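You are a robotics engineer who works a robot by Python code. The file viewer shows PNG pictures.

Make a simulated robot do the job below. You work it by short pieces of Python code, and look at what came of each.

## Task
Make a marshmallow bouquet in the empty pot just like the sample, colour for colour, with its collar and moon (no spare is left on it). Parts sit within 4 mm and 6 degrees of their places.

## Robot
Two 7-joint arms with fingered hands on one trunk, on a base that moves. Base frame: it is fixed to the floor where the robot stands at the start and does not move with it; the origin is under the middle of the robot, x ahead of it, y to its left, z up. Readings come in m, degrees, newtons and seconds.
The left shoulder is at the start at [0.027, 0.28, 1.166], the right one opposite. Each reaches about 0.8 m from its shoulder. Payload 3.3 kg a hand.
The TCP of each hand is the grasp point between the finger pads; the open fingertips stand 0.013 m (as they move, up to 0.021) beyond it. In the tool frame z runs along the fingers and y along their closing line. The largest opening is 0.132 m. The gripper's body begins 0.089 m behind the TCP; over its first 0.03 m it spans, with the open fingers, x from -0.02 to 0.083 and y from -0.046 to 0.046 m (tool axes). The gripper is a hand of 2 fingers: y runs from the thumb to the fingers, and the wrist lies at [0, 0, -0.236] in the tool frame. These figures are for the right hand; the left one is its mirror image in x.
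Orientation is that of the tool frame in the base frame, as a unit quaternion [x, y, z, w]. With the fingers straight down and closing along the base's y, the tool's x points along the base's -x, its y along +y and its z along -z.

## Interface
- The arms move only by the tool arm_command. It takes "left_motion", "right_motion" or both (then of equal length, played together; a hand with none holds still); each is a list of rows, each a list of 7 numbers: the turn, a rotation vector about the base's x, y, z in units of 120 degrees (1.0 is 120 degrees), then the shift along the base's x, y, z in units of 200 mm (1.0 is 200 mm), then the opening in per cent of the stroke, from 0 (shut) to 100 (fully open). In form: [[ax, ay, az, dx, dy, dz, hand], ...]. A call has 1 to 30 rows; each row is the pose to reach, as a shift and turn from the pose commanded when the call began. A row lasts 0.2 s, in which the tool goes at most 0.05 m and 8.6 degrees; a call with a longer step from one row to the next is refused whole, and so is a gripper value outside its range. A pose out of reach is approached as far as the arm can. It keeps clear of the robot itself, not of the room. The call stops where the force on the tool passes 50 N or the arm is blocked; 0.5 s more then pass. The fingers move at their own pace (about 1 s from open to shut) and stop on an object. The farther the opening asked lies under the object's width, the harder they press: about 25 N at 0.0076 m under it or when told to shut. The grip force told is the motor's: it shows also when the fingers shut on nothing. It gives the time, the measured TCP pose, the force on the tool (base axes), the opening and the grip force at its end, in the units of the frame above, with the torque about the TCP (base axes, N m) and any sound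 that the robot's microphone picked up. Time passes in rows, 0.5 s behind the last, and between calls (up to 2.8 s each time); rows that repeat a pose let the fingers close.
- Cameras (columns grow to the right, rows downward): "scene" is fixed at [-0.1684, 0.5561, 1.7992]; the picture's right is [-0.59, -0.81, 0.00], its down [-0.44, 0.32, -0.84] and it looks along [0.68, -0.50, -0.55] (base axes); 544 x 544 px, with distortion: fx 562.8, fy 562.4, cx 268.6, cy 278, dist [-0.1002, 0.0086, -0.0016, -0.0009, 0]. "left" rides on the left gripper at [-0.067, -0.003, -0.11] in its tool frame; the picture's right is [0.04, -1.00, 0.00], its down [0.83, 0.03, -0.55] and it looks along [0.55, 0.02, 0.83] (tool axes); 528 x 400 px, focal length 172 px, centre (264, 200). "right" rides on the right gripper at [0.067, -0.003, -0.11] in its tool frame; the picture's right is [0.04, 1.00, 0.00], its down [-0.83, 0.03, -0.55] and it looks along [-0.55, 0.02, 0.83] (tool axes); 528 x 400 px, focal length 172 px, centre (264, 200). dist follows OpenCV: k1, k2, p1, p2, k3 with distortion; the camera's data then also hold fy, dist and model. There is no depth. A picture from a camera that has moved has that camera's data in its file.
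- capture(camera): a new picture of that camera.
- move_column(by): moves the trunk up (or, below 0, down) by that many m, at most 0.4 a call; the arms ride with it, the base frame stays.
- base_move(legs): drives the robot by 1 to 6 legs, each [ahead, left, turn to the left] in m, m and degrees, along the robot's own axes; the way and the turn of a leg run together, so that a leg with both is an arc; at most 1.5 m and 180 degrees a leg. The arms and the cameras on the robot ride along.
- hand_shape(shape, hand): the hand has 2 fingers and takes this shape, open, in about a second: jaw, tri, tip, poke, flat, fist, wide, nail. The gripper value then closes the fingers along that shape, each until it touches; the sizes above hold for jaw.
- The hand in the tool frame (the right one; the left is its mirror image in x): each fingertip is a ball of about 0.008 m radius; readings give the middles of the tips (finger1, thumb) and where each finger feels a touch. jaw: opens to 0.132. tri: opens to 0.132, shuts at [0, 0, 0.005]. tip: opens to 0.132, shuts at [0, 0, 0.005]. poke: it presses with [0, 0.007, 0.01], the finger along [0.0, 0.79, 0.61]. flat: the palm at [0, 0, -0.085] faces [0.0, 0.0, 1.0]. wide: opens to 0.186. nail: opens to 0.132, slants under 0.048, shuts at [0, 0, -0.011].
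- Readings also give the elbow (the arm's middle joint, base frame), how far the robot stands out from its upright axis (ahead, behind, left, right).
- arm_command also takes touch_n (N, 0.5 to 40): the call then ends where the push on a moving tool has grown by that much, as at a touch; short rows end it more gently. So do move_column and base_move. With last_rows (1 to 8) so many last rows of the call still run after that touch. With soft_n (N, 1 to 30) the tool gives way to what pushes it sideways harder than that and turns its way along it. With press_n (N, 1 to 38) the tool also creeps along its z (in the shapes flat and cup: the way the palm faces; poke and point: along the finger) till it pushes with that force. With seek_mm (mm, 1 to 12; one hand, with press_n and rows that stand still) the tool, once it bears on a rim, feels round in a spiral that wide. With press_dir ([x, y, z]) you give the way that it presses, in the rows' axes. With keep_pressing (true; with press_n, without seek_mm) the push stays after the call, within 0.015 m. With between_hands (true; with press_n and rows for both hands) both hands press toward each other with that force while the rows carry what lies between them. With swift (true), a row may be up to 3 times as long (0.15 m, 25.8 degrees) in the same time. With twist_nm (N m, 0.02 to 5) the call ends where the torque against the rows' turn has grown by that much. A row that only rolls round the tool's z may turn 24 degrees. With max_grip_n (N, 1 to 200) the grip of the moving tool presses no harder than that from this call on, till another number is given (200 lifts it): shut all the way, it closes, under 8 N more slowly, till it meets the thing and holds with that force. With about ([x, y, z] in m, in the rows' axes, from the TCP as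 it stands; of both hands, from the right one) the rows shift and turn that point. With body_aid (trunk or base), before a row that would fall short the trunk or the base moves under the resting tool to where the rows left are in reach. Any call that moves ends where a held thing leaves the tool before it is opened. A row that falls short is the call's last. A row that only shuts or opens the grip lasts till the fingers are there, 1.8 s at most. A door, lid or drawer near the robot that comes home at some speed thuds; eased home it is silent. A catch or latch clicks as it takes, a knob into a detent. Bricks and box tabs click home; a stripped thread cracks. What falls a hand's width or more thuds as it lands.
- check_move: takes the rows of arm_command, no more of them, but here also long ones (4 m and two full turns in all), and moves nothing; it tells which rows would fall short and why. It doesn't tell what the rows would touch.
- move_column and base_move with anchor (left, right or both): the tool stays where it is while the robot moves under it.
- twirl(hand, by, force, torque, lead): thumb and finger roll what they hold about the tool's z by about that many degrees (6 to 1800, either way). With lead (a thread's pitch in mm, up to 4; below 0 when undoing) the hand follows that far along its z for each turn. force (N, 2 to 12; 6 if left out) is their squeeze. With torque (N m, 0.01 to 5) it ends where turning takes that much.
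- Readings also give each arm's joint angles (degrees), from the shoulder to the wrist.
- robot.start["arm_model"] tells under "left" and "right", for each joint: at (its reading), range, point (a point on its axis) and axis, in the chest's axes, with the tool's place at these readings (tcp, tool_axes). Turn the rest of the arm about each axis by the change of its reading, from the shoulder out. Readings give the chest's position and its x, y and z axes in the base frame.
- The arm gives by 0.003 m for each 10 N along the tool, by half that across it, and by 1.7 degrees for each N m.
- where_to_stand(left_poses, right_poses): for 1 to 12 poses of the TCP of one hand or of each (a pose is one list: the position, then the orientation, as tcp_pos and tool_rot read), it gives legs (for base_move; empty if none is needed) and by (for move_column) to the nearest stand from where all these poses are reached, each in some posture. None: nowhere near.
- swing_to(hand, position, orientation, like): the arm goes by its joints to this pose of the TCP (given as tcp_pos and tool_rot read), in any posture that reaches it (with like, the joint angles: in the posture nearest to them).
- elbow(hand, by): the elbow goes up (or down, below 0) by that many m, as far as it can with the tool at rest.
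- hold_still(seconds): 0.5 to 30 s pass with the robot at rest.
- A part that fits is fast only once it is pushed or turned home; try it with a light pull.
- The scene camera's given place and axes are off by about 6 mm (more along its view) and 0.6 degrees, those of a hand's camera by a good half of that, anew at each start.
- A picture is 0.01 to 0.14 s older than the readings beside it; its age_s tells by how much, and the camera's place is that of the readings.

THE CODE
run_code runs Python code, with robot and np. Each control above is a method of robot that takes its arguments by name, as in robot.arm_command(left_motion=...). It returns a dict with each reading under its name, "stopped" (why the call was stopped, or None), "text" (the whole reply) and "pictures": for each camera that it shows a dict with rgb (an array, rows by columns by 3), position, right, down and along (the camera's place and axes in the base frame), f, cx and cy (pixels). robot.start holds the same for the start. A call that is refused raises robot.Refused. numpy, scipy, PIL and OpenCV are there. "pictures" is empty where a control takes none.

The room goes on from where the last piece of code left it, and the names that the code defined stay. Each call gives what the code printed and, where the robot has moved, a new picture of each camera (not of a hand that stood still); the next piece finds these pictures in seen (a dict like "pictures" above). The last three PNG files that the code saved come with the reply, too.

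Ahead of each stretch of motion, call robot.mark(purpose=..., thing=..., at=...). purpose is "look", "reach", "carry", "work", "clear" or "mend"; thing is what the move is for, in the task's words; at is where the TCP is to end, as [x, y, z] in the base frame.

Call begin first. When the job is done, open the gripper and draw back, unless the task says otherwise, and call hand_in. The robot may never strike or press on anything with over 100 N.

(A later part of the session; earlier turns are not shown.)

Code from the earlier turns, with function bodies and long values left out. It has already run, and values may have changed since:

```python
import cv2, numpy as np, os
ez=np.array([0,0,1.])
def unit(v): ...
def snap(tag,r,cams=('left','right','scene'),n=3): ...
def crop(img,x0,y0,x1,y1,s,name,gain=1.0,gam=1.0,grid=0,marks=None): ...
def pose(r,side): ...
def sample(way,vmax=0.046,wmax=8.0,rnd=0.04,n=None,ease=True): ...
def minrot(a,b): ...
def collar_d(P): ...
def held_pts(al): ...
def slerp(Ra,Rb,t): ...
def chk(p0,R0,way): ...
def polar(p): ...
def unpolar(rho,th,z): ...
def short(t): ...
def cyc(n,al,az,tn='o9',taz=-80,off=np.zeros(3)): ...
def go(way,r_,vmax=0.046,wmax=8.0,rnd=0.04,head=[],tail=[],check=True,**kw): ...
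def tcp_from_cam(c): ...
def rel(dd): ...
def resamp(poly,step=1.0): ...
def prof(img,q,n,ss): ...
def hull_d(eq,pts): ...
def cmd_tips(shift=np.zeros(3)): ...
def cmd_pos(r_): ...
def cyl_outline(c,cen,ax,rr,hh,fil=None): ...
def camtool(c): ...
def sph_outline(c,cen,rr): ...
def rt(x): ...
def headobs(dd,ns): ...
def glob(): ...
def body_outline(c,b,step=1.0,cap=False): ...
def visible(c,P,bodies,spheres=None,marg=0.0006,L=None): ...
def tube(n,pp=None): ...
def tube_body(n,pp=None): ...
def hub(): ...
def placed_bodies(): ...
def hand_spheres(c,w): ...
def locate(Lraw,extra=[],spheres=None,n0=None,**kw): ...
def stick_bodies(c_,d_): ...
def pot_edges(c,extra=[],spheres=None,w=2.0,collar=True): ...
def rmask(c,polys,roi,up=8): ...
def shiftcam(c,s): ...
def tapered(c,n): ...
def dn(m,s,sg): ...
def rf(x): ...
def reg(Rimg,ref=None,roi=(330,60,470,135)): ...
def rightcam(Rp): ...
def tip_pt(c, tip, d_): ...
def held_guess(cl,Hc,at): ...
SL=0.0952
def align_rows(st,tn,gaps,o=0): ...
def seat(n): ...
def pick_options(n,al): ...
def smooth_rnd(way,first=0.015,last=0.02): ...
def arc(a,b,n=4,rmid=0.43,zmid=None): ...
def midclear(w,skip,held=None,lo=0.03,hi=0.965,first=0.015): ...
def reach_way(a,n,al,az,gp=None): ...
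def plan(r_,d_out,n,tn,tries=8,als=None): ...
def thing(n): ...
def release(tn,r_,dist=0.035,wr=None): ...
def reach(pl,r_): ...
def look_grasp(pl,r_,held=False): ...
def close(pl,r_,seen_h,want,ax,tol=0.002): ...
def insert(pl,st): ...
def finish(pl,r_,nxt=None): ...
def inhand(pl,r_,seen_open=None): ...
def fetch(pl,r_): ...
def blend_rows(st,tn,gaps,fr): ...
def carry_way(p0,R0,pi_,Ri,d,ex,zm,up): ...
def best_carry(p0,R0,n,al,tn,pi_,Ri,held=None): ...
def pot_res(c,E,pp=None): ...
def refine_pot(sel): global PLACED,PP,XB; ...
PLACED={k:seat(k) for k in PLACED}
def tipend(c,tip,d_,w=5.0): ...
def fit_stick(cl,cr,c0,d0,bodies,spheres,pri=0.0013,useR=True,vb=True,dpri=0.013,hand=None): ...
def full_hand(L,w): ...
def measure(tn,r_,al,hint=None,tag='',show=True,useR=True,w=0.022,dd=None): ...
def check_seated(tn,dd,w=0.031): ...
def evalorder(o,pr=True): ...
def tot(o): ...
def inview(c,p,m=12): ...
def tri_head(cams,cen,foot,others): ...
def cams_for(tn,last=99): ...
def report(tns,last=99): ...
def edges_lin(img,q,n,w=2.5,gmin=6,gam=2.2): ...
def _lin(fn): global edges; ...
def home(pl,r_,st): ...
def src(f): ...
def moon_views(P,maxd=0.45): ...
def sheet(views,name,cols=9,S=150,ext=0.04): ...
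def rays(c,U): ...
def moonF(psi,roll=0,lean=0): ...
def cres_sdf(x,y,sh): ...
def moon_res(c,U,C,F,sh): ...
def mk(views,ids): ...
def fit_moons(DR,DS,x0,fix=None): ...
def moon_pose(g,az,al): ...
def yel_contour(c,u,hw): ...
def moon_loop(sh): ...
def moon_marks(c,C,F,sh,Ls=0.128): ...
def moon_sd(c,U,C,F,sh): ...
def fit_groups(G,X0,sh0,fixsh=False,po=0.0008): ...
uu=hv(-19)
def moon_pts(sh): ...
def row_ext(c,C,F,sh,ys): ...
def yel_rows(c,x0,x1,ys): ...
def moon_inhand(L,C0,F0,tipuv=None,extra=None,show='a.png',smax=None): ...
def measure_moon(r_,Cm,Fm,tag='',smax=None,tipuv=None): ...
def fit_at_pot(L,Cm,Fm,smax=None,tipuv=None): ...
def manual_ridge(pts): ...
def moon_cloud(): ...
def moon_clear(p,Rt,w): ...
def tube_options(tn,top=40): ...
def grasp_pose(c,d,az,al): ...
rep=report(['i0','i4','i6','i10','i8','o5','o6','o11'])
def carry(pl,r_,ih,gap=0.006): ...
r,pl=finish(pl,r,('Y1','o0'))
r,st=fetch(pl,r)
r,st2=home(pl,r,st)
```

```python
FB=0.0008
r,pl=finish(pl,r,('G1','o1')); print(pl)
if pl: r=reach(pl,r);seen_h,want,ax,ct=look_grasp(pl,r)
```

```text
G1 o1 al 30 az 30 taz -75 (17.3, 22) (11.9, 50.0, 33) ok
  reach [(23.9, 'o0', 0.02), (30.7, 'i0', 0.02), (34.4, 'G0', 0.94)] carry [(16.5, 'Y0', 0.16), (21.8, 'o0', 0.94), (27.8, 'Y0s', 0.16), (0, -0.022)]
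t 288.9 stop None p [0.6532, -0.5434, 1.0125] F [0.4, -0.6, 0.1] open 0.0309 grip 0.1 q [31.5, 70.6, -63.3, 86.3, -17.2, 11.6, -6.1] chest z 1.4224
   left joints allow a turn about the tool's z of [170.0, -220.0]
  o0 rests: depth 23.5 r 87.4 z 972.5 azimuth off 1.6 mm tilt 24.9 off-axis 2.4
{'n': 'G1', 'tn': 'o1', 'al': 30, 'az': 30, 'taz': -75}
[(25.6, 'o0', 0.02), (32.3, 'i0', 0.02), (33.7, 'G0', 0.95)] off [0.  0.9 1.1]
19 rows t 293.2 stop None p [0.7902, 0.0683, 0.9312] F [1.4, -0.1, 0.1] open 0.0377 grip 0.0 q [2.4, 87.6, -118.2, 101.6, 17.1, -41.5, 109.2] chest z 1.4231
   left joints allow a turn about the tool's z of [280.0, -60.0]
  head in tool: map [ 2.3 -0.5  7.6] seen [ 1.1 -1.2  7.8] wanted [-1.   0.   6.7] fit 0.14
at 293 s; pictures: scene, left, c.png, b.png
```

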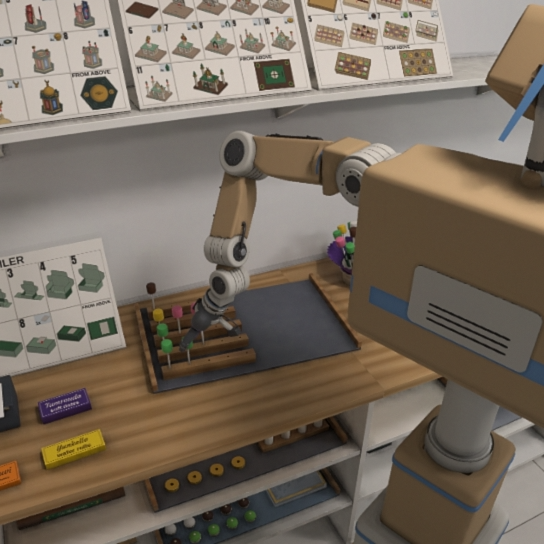

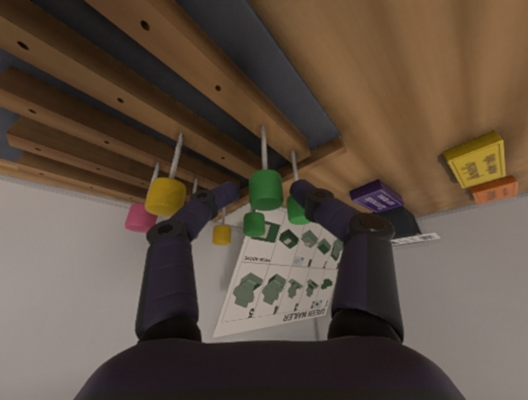

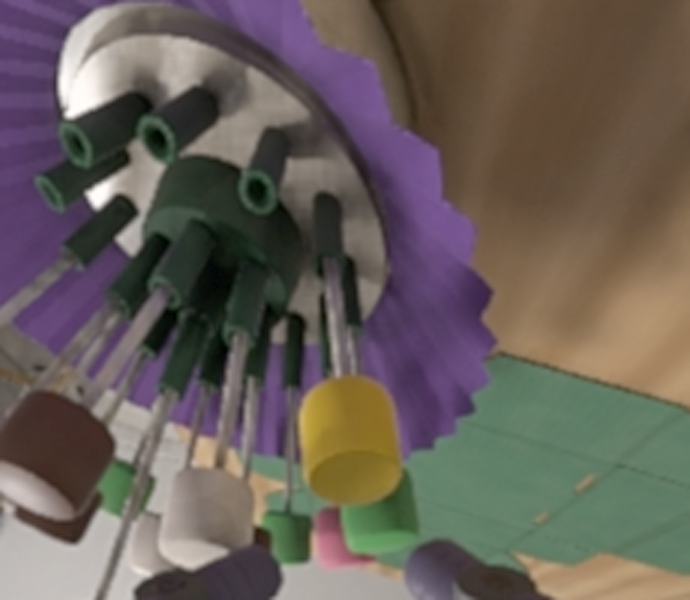

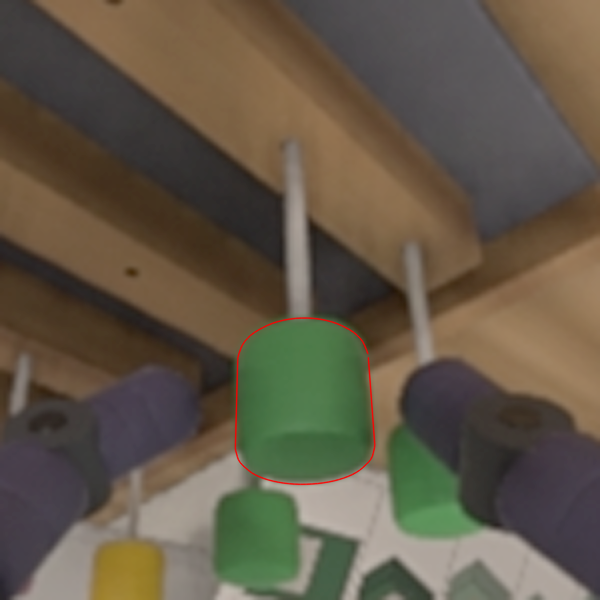

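```python
r,st=fetch(pl,r)
```

```text
corrected [ 2.1 -1.2  1.1]
t 294.5 stop None p [0.7932, 0.0698, 0.9318] F [-0.8, 0.5, 0.5] open 0.0232 grip 8.3 q [2.3, 87.7, -118.2, 101.1, 17.1, -40.9, 109.3] chest z 1.423
   left_touch [[0.0003, 0.0118, 0.0046], [0.0009, -0.0148, 0.0043]]
   left joints allow a turn about the tool's z of [280.0, -60.0]
  head in tool: map [-0.2 -1.3  7.3] seen [-0.6 -0.4  7.4] wanted [-1.   0.   6.7] fit 0.23
  in hand [-0.5 -0.4  7.5] [ 0.497 -0.014 -0.868]
[(16.0, 'Y0', 0.16), (23.7, 'o0', 0.94), (27.3, 'Y0s', 0.16), (0, -0.022)] off [-0.5 -1.  -1.5]
20 rows t 299.0 stop None p [0.6233, -0.5001, 1.0125] F [0.5, 0.2, -0.2] open 0.0228 grip 8.4 q [12.5, 74.5, -54.9, 113.1, -4.3, -25.9, 9.6] chest z 1.4233
   left_touch [[0.0005, 0.0136, 0.0051], [-0.0001, -0.0128, 0.0042]]
   left joints allow a turn about the tool's z of [180.0, -200.0]
   line n 23 res -0.09+-0.69 tip (-0.08, 30);   line n 24 res -0.24+-0.95 tip None;
  pot edges 380 med 0.39 n [ 1.1 -0.   0.2 -0.8 -0.6  0.4] 
  head [-0.7 -0.3  6.9] axis [ 0.5   -0.013 -0.866] gap 11.6 lat(side,fore) [0.8 0.9] prior [ 0.8  1.7 11.2] angle 0.3
at 299 s; pictures: scene, left, b.png, a.png
```

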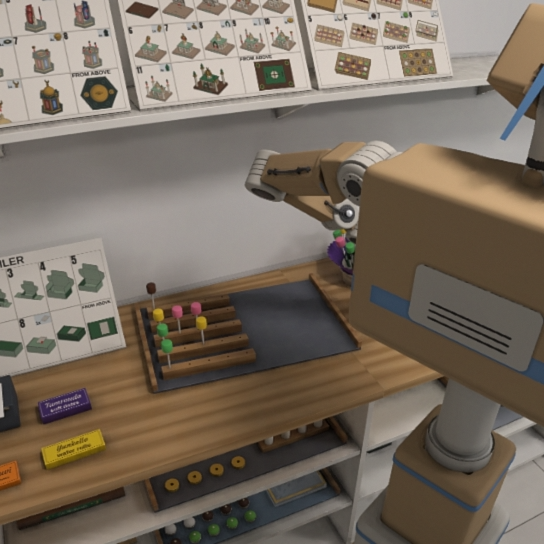

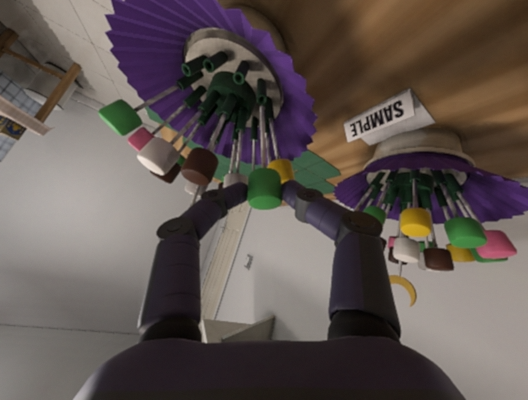

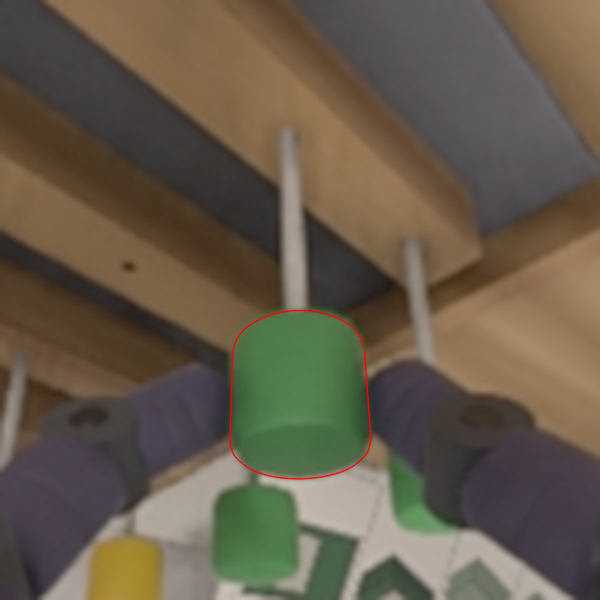

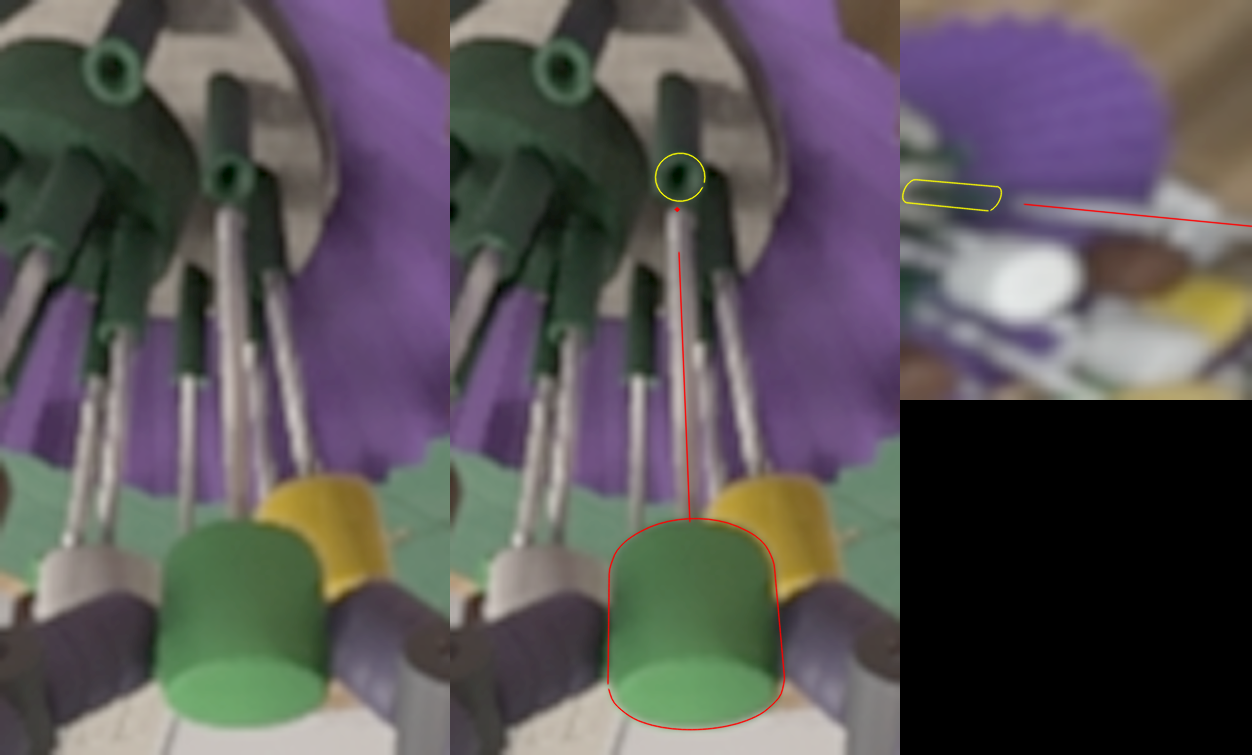

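```python
r,st2=home(pl,r,st);print(r['left_gripper_force'])
```

```text
cmd-true [-0.6 -2.6] correct by [-0.2  0.1]
  11 rows stopped in row 11 (lef [-0.6, 0.5, 1.5] [0.6149, -0.5089, 0.9782]
   line n 14 res 0.06+-0.34 tip None;   line n 16 res -0.09+-0.10 tip None;
  pot edges 365 med 0.47 n [ 0.4 -0.4  0.2 -1.4 -0.1 -0. ] 
  head [-0.5  0.3  6.8] axis [ 0.497 -0.    -0.868] gap -24.0 lat(side,fore) [-0.6 -0.2] prior [  0.   -0.7 -24.2] angle 0.5
7.8
at 302 s; pictures: scene, left, a.png
```

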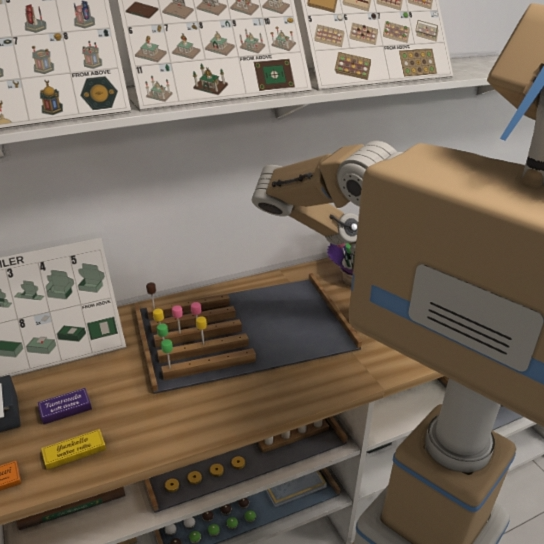

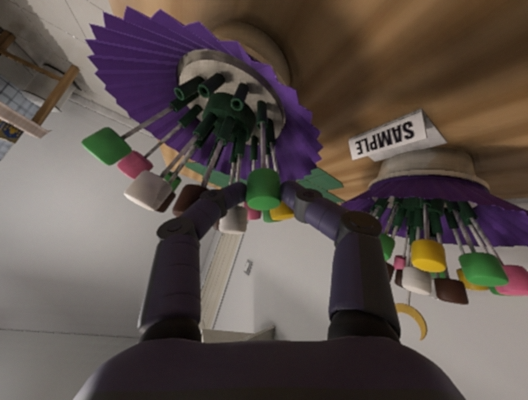

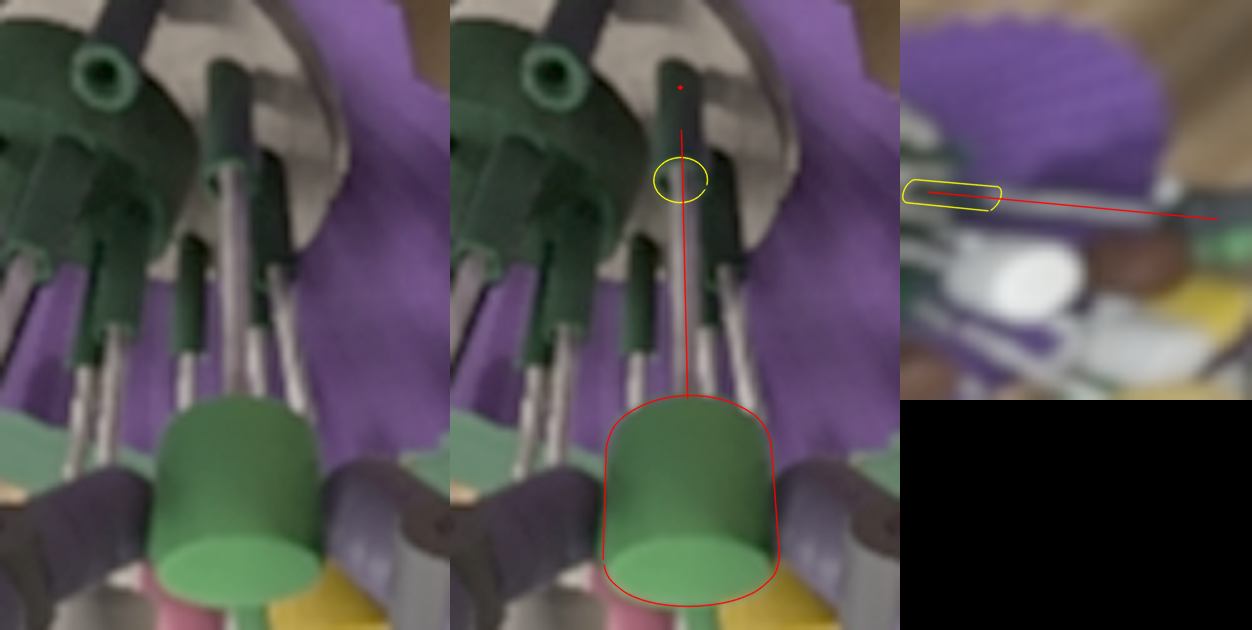

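```python
r,pl=finish(pl,r,('Y0','o4')); print(pl)
if pl: r=reach(pl,r);seen_h,want,ax,ct=look_grasp(pl,r)
```

```text
Y0 o4 al 35 az 20 taz -75 (33.2, 20) (13.2, 50.0, 20) 12,13,14,15,16/joint 1, 2 at /0.055
  Y0 o4 al 30 az 20 taz -75 (33.2, 27) (13.2, 50.0, 22) 12,13,14,15,16/joint 1, 2 at /0.007
  Y0 o4 al 35 az 35 taz -75 (26.8, 29) (13.2, 50.0, 20) 12,13,14,15,16/joint 1, 2, 5 /0.078
  Y0 o4 al 40 az 25 taz -75 (30.9, 18) (13.2, 50.0, 28) 12,13,14,15,16/joint 1, 2 at /0.121
  Y0 o4 al 30 az 35 taz -75 (26.8, 31) (13.2, 50.0, 22) 12,13,14,15,16/joint 1, 2 at /0.025
  Y0 o4 al 30 az 5 taz -75 (40.1, 22) (13.2, 50.0, 22) 13,14,15,16/joint 1, 2 at /0.168
  Y0 o4 al 35 az 20 taz -95 (33.2, 20) (11.7, 50.0, 23) 13,14,15/joint 3, 5 at /0.111
  Y0 o4 al 40 az 40 taz -75 (24.9, 31) (13.2, 50.0, 28) ok
  reach [(23.2, 'o1', 0.02), (36.3, 'P1', 0.95), (36.6, 'i2', 0.02)] carry [(7.1, 'i4', 0.89), (10.6, 'i2', 0.86), (22.9, 'c', 0.84), (0, 0.005)]
t 303.7 stop None p [0.6242, -0.4998, 1.0114] F [0.2, -0.3, -0.4] open 0.0305 grip 0.1 q [11.7, 74.6, -54.4, 113.1, -4.0, -25.9, 9.4] chest z 1.4233
   left joints allow a turn about the tool's z of [180.0, -200.0]
  o1 rests: depth 24.6 r 85.6 z 972.0 azimuth off 1.3 mm tilt 24.2 off-axis 1.8
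{'n': 'Y0', 'tn': 'o4', 'al': 40, 'az': 40, 'taz': -75}
[(23.7, 'o1', 0.02), (36.3, 'P1', 0.95), (36.6, 'i2', 0.02)] off [ 0.1 -0.6 -0.4]
17 rows t 307.5 stop None p [0.8357, 0.0021, 0.9303] F [-0.9, -0.3, 0.5] open 0.037 grip 0.0 q [-4.3, 85.0, -76.7, 96.0, -35.8, -43.9, 132.6] chest z 1.4248
   left joints allow a turn about the tool's z of [300.0, -40.0]
  head in tool: map [2.3 0.3 6. ] seen [0.2 0.7 4.8] wanted [-1.3  0.   6.5] fit 0.19
at 307 s; pictures: scene, left, c.png, b.png
```

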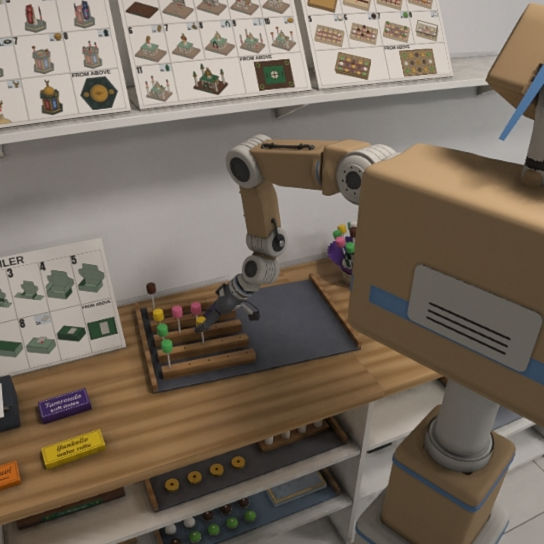

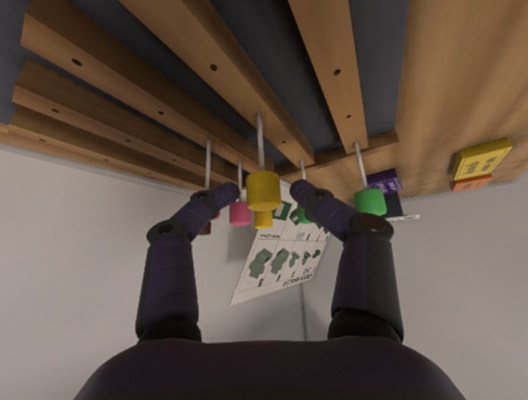

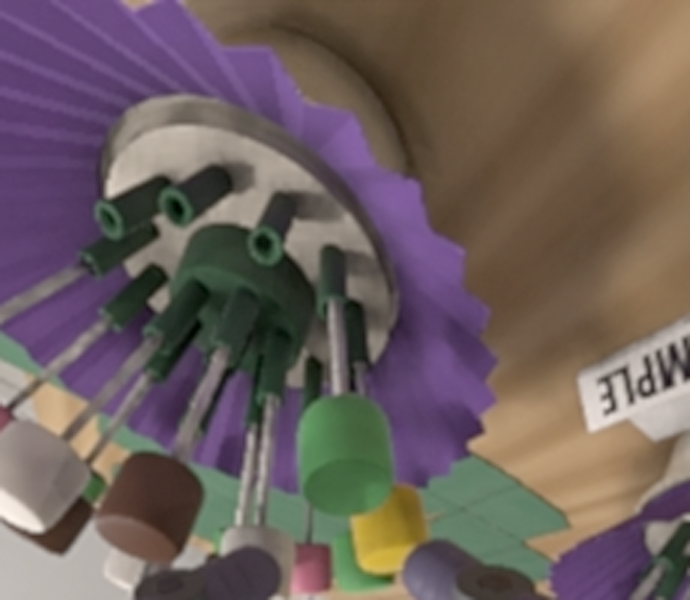

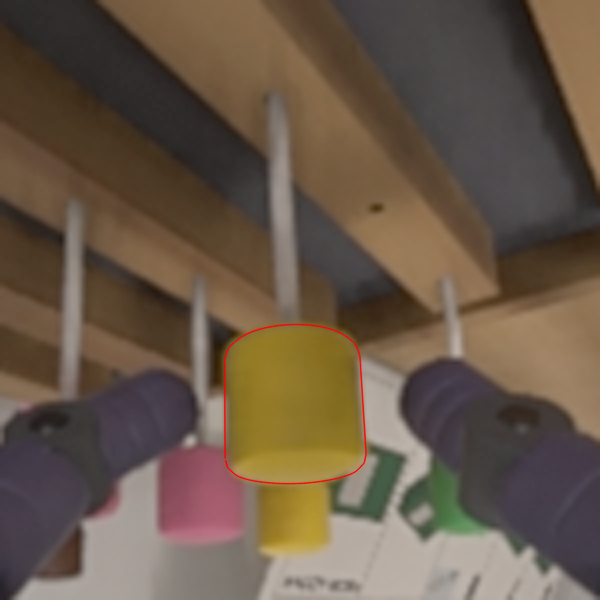

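```python
r=close(pl,r,seen_h,want,ax);ih=inhand(pl,r,seen_h)
def sagged(tn):
    m,d=tube(tn);er=unit(np.cross(np.cross(ez,d),d));c=seat(tn)[0]+0.004*er;return c,unit(c-m+0.012*d)
print(sagged('i4'),rep['i4'])
for k in PLACED:
    if k!='c': PLACED[k]=sagged(k)
p0,R0=pose(r,'left');m,d=tube('o4');al=pl['al']
def target(taz,gap=0.013):
    _,Ri=grasp_pose(m,d,taz,al);Ri=minrot(Ri@ih['ax'],d)@Ri;return m+(SL+gap)*d-Ri@ih['Hc']-FB*unit(Ri[:,2]-d*(Ri[:,2]@d)),Ri
held=held_pts(al)
for taz in (-75,-85):
    pi_,Ri=target(taz);print(taz,polar(pi_),pi_.round(3))
    for zm,up,dr in ((1.07,0.014,0),(1.07,0.014,-0.03),(1.09,0.03,-0.025),(1.125,0.06,0),(1.14,0.08,0),(1.15,0.10,0)):
        w=carry_way(p0,R0,pi_,Ri,d,(0,0.005),zm,up)
        if dr:
            for j,f in ((-3,1.5),(-2,0.6)): rho,th=polar(w[j][0]);w[j]=(unpolar(rho+dr*f,th,w[j][0][2]),)+w[j][1:]
        print('  ',zm,up,dr,midclear(w,('Y0','o4'),held,lo=0.05),short(chk(p0,R0,w[1:]+[(pi_-0.04*d,Ri,0)])))
```

```text
t 308.7 stop None p [0.8374, 0.0012, 0.9304] F [0.4, -0.8, 0.2] open 0.0212 grip 7.9 q [-4.3, 85.1, -76.8, 96.0, -35.4, -43.8, 132.5] chest z 1.4248
   left_mean force [0.17, 0.21, 0.11]
   left_touch [[0.0, 0.0131, 0.0059], [0.0012, -0.0127, 0.0052]]
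   right_mean force [-0.49, 0.13, -0.14]
   left joints allow a turn about the tool's z of [300.0, -40.0]
  head in tool: map [-0.3  0.2  6. ] seen [ 0.7 -0.4  5.8] wanted [-1.3  0.   6.5] fit 0.42
  in hand [ 0.5 -0.4  5.4] [ 0.644 -0.04  -0.764]
(array([ 0.5271, -0.5494,  0.999 ]), array([-0.1787,  0.1564,  0.9714])) [ 0.5269 -0.5488  0.9989]
-75 (np.float64(0.36889524763501785), np.float64(-85.79352374388938)) [ 0.484 -0.509  1.01 ]
   1.07 0.014 0 [(-2.4, 'i2', 0.88), (0.0, 'o1', 0.85), (5.2, 'o0', 0.81)] ok
   1.07 0.014 -0.03 [(0.5, 'o1', 0.82), (17.6, 'o1s', 0.84), (24.2, 'i2', 0.89)] ok
   1.09 0.03 -0.025 [(2.4, 'o1', 0.83), (15.6, 'i2', 0.88), (25.6, 'i4', 0.92)] ok
   1.125 0.06 0 [(-2.9, 'i2', 0.87), (3.3, 'i4', 0.9), (19.9, 'i0', 0.82)] ok
   1.14 0.08 0 [(6.4, 'i4', 0.91), (14.6, 'i2', 0.85), (21.4, 'i4s', 0.94)] ok
   1.15 0.1 0 [(5.8, 'i4', 0.91), (20.4, 'i4s', 0.93), (24.8, 'c', 0.83)] ok
-85 (np.float64(0.36870848703533154), np.float64(-85.67187986242689)) [ 0.485 -0.509  1.01 ]
   1.07 0.014 0 [(-2.4, 'i2', 0.88), (0.4, 'o1', 0.85), (5.0, 'o0', 0.81)] ok
   1.07 0.014 -0.03 [(-0.1, 'o1', 0.83), (17.2, 'o1s', 0.84), (23.8, 'i2', 0.89)] ok
   1.09 0.03 -0.025 [(2.0, 'o1', 0.83), (15.2, 'i2', 0.88), (25.1, 'i4', 0.92)] ok
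   1.125 0.06 0 [(-2.5, 'i2', 0.87), (2.7, 'i4', 0.9), (19.6, 'i0', 0.82)] ok
   1.14 0.08 0 [(6.0, 'i4', 0.91), (14.7, 'i2', 0.86), (20.7, 'i4s', 0.93)] ok
   1.15 0.1 0 [(5.5, 'i4', 0.91), (19.9, 'i4s', 0.93), (24.4, 'c', 0.83)] ok
at 309 s; pictures: scene, left, b.png
```

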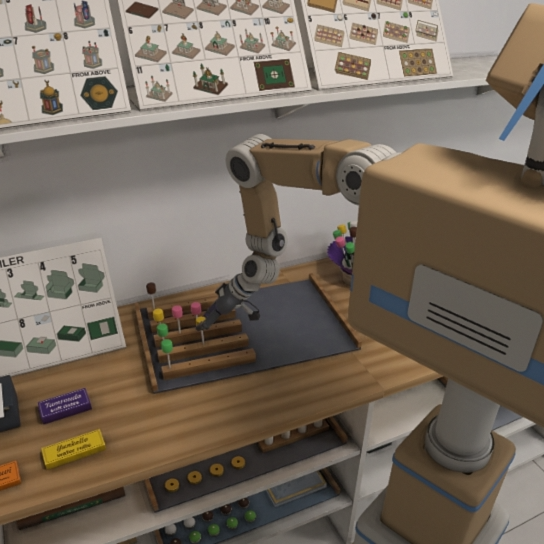

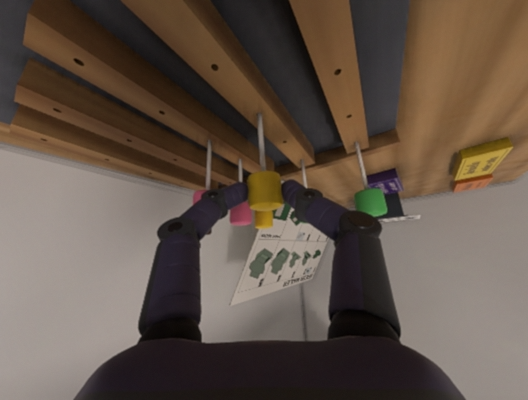

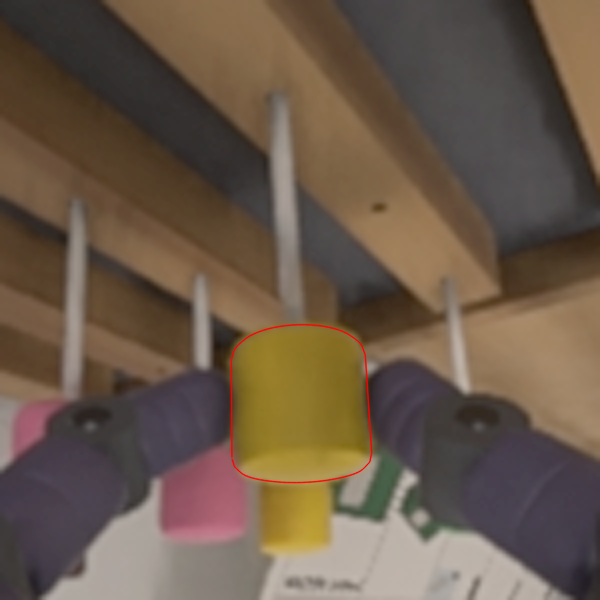

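```python
def bent_way(p0,R0,pi_,Ri,d,ex,zm,up,dr):
    w=carry_way(p0,R0,pi_,Ri,d,ex,zm,up)
    for j,f in ((-4,0.5),(-3,1.5),(-2,0.6)): rho,th=polar(w[j][0]);w[j]=(unpolar(rho+dr*f,th,w[j][0][2]),)+w[j][1:]
    return w
pi_,Ri=target(-75);res=[]
for zm,up in ((1.09,0.03),(1.105,0.045),(1.12,0.055),(1.135,0.07)):
    for dr in (-0.015,-0.025,-0.04):
        w=bent_way(p0,R0,pi_,Ri,d,(0,0.005),zm,up,dr);pc=midclear(w,('Y0','o4'),held,lo=0.05)
        print(zm,up,dr,pc,short(chk(p0,R0,w[1:]+[(pi_-0.04*d,Ri,0)])) if pc[0][0]>8 else '',len(sample(w,rnd=smooth_rnd(w))))
```

```text
1.09 0.03 -0.015 [(-0.4, 'o1', 0.83), (7.1, 'i2', 0.87), (18.2, 'i2s', 0.88)]  21
1.09 0.03 -0.025 [(2.1, 'o1', 0.83), (15.7, 'i2', 0.88), (25.6, 'i4', 0.92)]  21
1.09 0.03 -0.04 [(14.1, 'o1', 0.82), (28.5, 'i2', 0.87), (33.6, 'i4', 0.96)] ok 21
1.105 0.045 -0.015 [(3.7, 'i2', 0.86), (13.1, 'o1', 0.82), (15.7, 'i4', 0.91)]  21
1.105 0.045 -0.025 [(12.3, 'i2', 0.86), (15.7, 'o1', 0.82), (22.2, 'i4', 0.91)] ok 21
1.105 0.045 -0.04 [(24.2, 'o1', 0.82), (25.2, 'i2', 0.86), (29.9, 'i4', 0.96)] ok 21
1.12 0.055 -0.015 [(1.2, 'i2', 0.85), (13.9, 'i4', 0.9), (23.8, 'i2s', 0.86)]  22
1.12 0.055 -0.025 [(9.8, 'i2', 0.86), (20.3, 'i4', 0.9), (27.8, 'o1', 0.82)] ok 22
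1.12 0.055 -0.04 [(23.1, 'i2', 0.85), (27.9, 'i4', 0.94), (34.4, 'P1', 0.12)] ok 21
1.135 0.07 -0.015 [(10.7, 'i2', 0.86), (12.4, 'i4', 0.9), (27.1, 'i4s', 0.93)] ok 22
1.135 0.07 -0.025 [(15.9, 'i2', 0.85), (18.4, 'i4', 0.9), (30.6, 'i4s', 0.94)] ok 22
1.135 0.07 -0.04 [(24.6, 'i4', 0.94), (26.5, 'i2', 0.85), (33.6, 'i4s', 0.96)] ok 22
at 309 s; pictures: scene
```

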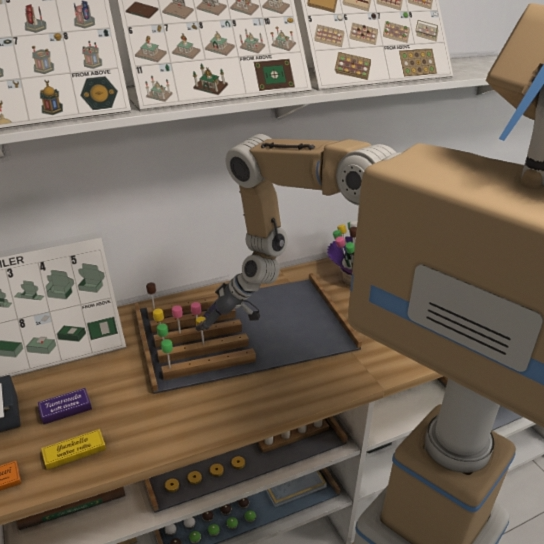

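```python
def best_carry(p0,R0,n,al,tn,pi_,Ri,held=None):
    d=tube(tn)[1];held=held_pts(al) if held is None else held;best=None
    for ex in ((0,0.005),(0,-0.022),(0.02,0.005),(0.02,-0.022),(0.045,0),(0.075,0)):
        pc=midclear(carry_way(p0,R0,pi_,Ri,d,ex,1.08,0.02),(n,tn),held,lo=0.05,hi=0.5)
        if best is None or pc[0][0]>best[1]+1: best=(ex,pc[0][0])
        if pc[0][0]>13: break
    ex=best[0];best=None
    for zm,up,dr in ((1.07,0.014,0),(1.09,0.03,-0.02),(1.09,0.03,-0.04),(1.105,0.045,-0.02),(1.105,0.045,-0.04),(1.12,0.06,-0.02),(1.135,0.07,-0.04)):
        w=bent_way(p0,R0,pi_,Ri,d,ex,zm,up,dr);pc=midclear(w,(n,tn),held,lo=0.5)
        if best is None or pc[0][0]>best[1][0][0]+1: best=(w,pc,(zm,up,dr))
        if pc[0][0]>16: break
    return best[0],midclear(best[0],(n,tn),held,lo=0.05)+[ex,best[2]]
r=carry(pl,r,ih,gap=0.013);st=measure(pl['tn'],r,pl['al'],ih)
```

```text
[(24.2, 'o1', 0.82), (25.2, 'i2', 0.86), (29.9, 'i4', 0.96), (0, 0.005), (1.105, 0.045, -0.04)] off [-0.6  0.5 -0.8]
22 rows t 316.5 stop None p [0.486, -0.5087, 1.0115] F [-0.9, -0.7, -0.1] open 0.022 grip 7.7 q [44.1, 29.6, -94.4, 110.8, -72.2, -106.8, 69.3] chest z 1.4246
   left_touch [[-0.0001, 0.0148, 0.0055], [-0.0003, -0.0126, 0.0046]]
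   left joints allow a turn about the tool's z of [240.0, -140.0]
   line n 16 res 0.42+-0.63 tip (-0.1, 18);   line n 10 res -1.21+-0.37 tip None;
  pot edges 436 med 0.51 n [-0.3 -0.2  0.  -0.9  0.3  1.6] 
  head [-0.2  0.4  5. ] axis [ 0.648 -0.016 -0.762] gap 12.1 lat(side,fore) [-2.  -1.2] prior [-0.6  0.  12.2] angle 1.3
at 316 s; pictures: scene, left, a.png
```

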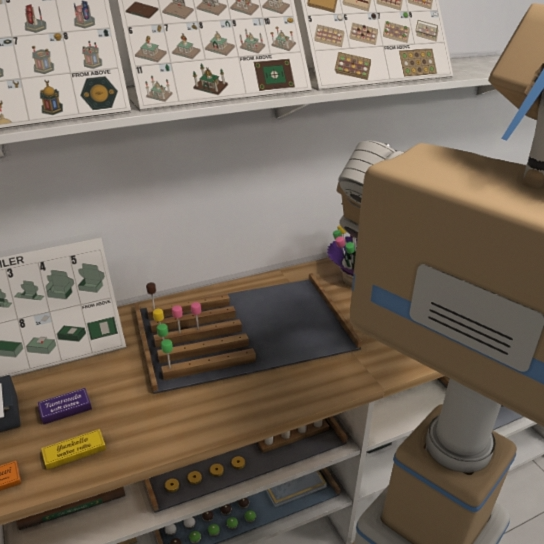

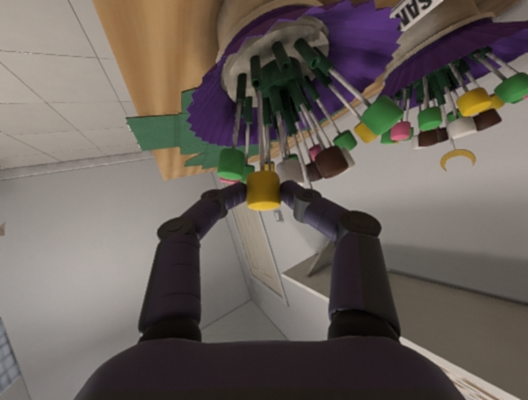

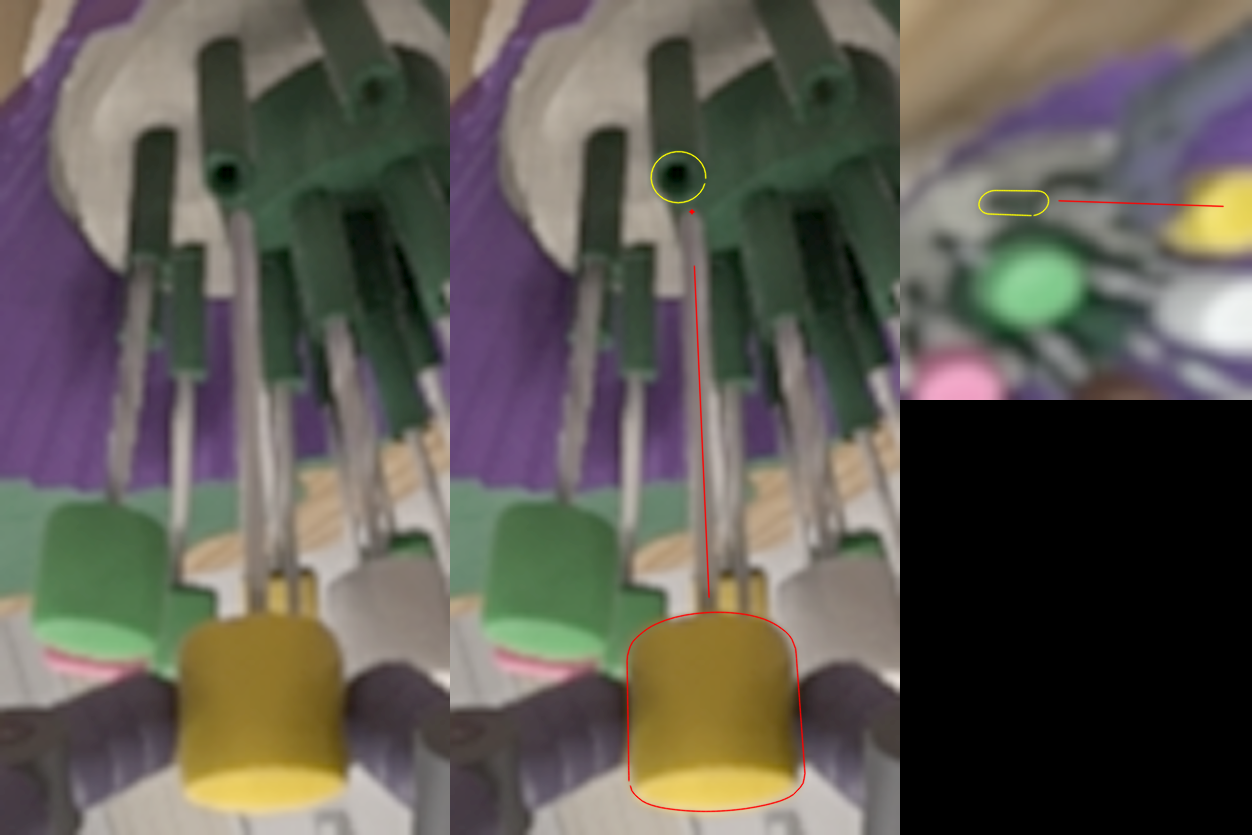

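```python
p0,R0=pose(r,'left');print(short(chk(p0,R0,[(p0-0.02*d,R0,0),(p0-0.042*d,R0,0)])))
r,st2=home(pl,r,st);print(r['left_gripper_force'],r['left_joint angles'])
```

```text
ok
  cmd-true [ 0.8 -1. ] correct by [1.4 1.4]
  11 rows stopped in row 11 (lef [-0.1, -0.1, 0.9] [0.4949, -0.5201, 0.9757]
   line n 11 res -0.06+-0.79 tip None;   line n 0 res 0.00+-0.00 tip None;
  pot edges 416 med 0.48 n [ 1.3  0.4  0.1 -0.6 -0.7  1.6] 
  head [-0.1  0.8  4.8] axis [ 0.646 -0.009 -0.764] gap -24.1 lat(side,fore) [-0.4  0.8] prior [ -0.1   0.5 -24.3] angle 1.3
7.7 [54.6, 22.3, -114.9, 100.3, -69.1, -99.1, 85.0]
at 319 s; pictures: scene, left, a.png
```

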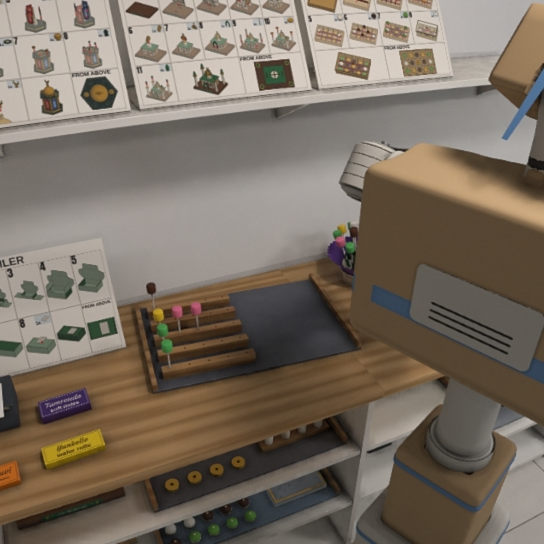

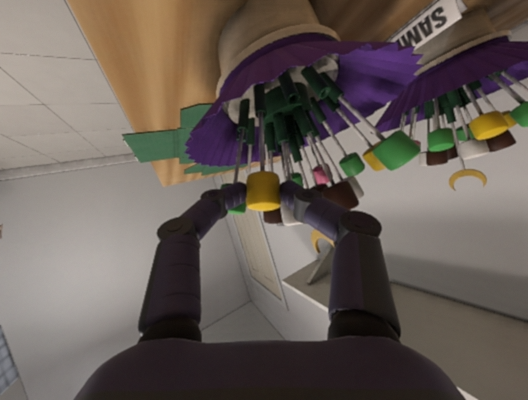

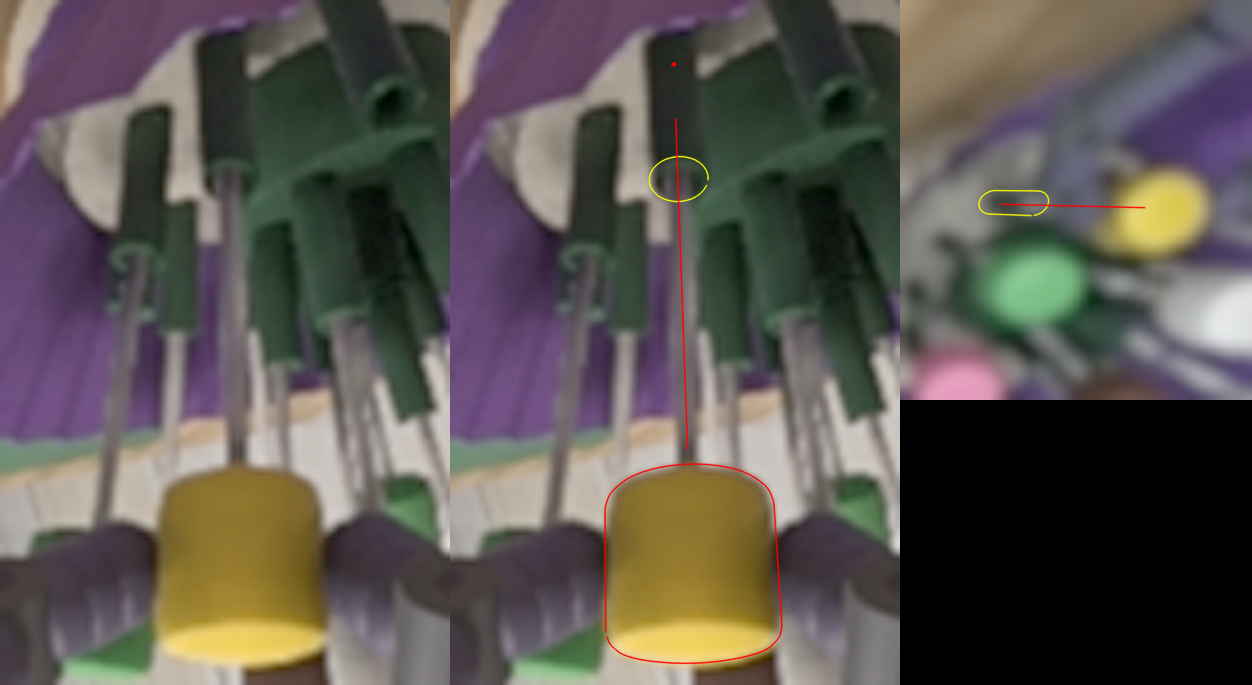

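```python
def finish(pl,r_,nxt=None):
    tn=pl['tn'];PLACED[tn]=sagged(tn);p2=None
    r_=release(tn,r_);dd=snap('released '+tn,r_,cams=('left','right'));check_seated(tn,dd);crop(dd['left']['rgb'],150,0,380,200,3,'c.png',gam=0.7)
    if nxt: p2=plan(r_,None,*nxt)
    return r_,p2
r,pl=finish(pl,r,('G0','o3')); print(pl)
print([(al,az,float(c),float(v),mg) for _,al,az,c,v,mg in tube_options('o3')[:8]])
PLACED['o3']=sagged('o3');print('o2 last',[(al,az,float(c),float(v),mg) for _,al,az,c,v,mg in tube_options('o2')[:8]]);PLACED.pop('o3')
print('o2 first',[(al,az,float(c),float(v),mg) for _,al,az,c,v,mg in tube_options('o2')[:8]])
PLACED['o2']=sagged('o2');print('o3 last',[(al,az,float(c),float(v),mg) for _,al,az,c,v,mg in tube_options('o3')[:8]]);PLACED.pop('o2')
```

```text
t 321.2 stop None p [0.4816, -0.509, 1.0092] F [0.1, 0.4, -0.2] open 0.0293 grip 0.0 q [49.4, 29.1, -103.1, 111.1, -63.4, -104.7, 67.6] chest z 1.4251
   left joints allow a turn about the tool's z of [240.0, -130.0]
  o4 rests: depth 23.6 r 87.8 z 972.3 azimuth off -1.7 mm tilt 25.4 off-axis 2.9
  G0 o3 al 35 az 35 taz -100 (26.0, 21) (10.1, 50.0, 22) ok
  reach [(17.1, 'i4', 0.05), (20.1, 'o4', 0.02), (25.3, 'i2', 0.04)] carry [(22.9, 'o1', 0.86), (30.0, 'o4', 0.96), (30.7, 'P1', 0.24), (0, -0.022), (1.09, 0.03, -0.04)]
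{'n': 'G0', 'tn': 'o3', 'al': 35, 'az': 35, 'taz': -100}
[(35, -100, 10.1, 50.0, 22), (40, -100, 10.1, 50.0, 25), (30, -100, 10.1, 50.0, 19), (35, -105, 12.1, 50.0, 23), (30, -105, 12.1, 50.0, 20), (40, -105, 12.1, 50.0, 26), (45, -100, 10.1, 50.0, 29), (25, -100, 10.1, 50.0, 18)]
o2 last [(30, -45, 7.6, 16.5, 20), (20, -50, 7.9, 18.4, 19), (25, -45, 7.8, 15.9, 18), (20, -45, 7.8, 15.8, 19), (25, -50, 6.5, 18.7, 18), (35, -45, 6.1, 17.2, 21), (35, -40, 6.2, 14.1, 22), (30, -40, 6.2, 13.4, 20)]
o2 first [(35, -70, 11.1, 50.0, 23), (30, -70, 11.1, 50.0, 20), (40, -70, 11.1, 50.0, 26), (35, -65, 13.1, 50.0, 22), (35, -75, 9.1, 50.0, 23), (30, -65, 13.1, 50.0, 20), (40, -65, 13.1, 50.0, 25), (35, -60, 13.3, 50.0, 22)]
o3 last [(25, -125, 7.8, 15.5, 22), (35, -130, 7.3, 13.8, 28), (20, -125, 7.1, 15.3, 21), (20, -120, 6.8, 17.9, 20), (30, -125, 6.3, 16.1, 24), (30, -130, 6.5, 13.0, 25), (20, -20, 7.9, 18.4, 14), (40, -130, 5.6, 15.1, 32)]
at 321 s; pictures: scene, left, c.png
```

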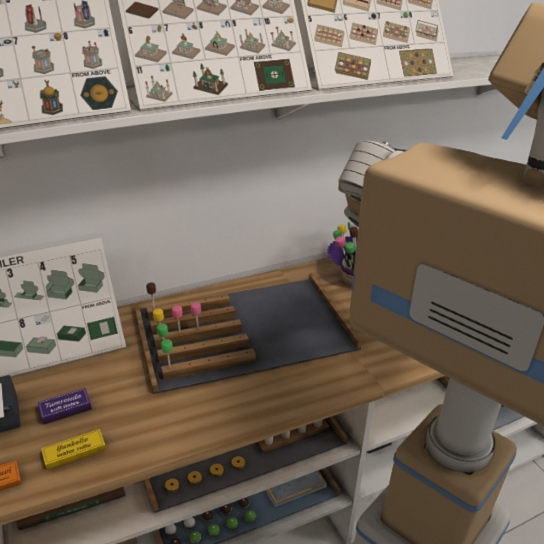

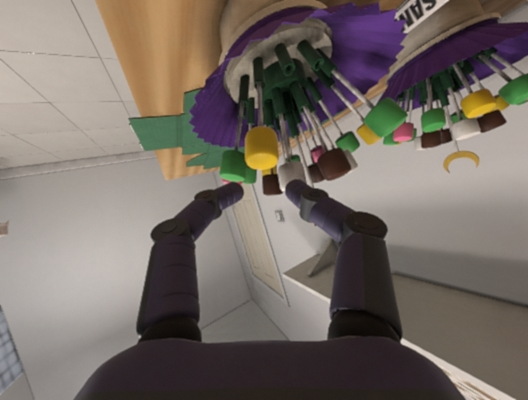

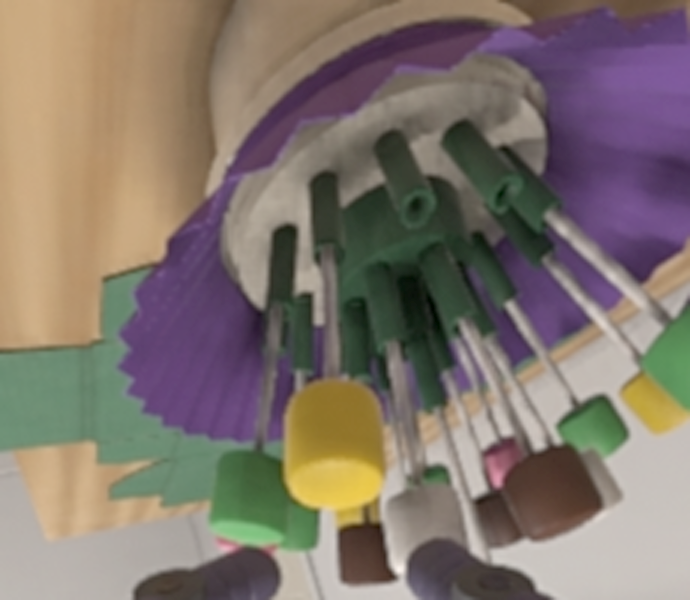

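```python
r=reach(pl,r);seen_h,want,ax,ct=look_grasp(pl,r)
```

```text
[(17.1, 'i4', 0.05), (20.1, 'o4', 0.02), (25.3, 'i2', 0.04)] off [-1.9  0.9  1.3]
23 rows t 327.0 stop None p [0.8107, 0.1139, 0.9286] F [0.3, -0.4, 0.1] open 0.0361 grip 0.0 q [15.6, 11.7, 132.3, 92.9, 9.1, -57.0, -124.5] chest z 1.4255
   left joints allow a turn about the tool's z of [190.0, -330.0]
  head in tool: map [ 0.9 -3.8  3.7] seen [-0.2 -4.   3.5] wanted [-1.1 -0.   6.6] fit 0.14
at 327 s; pictures: scene, left, b.png
```

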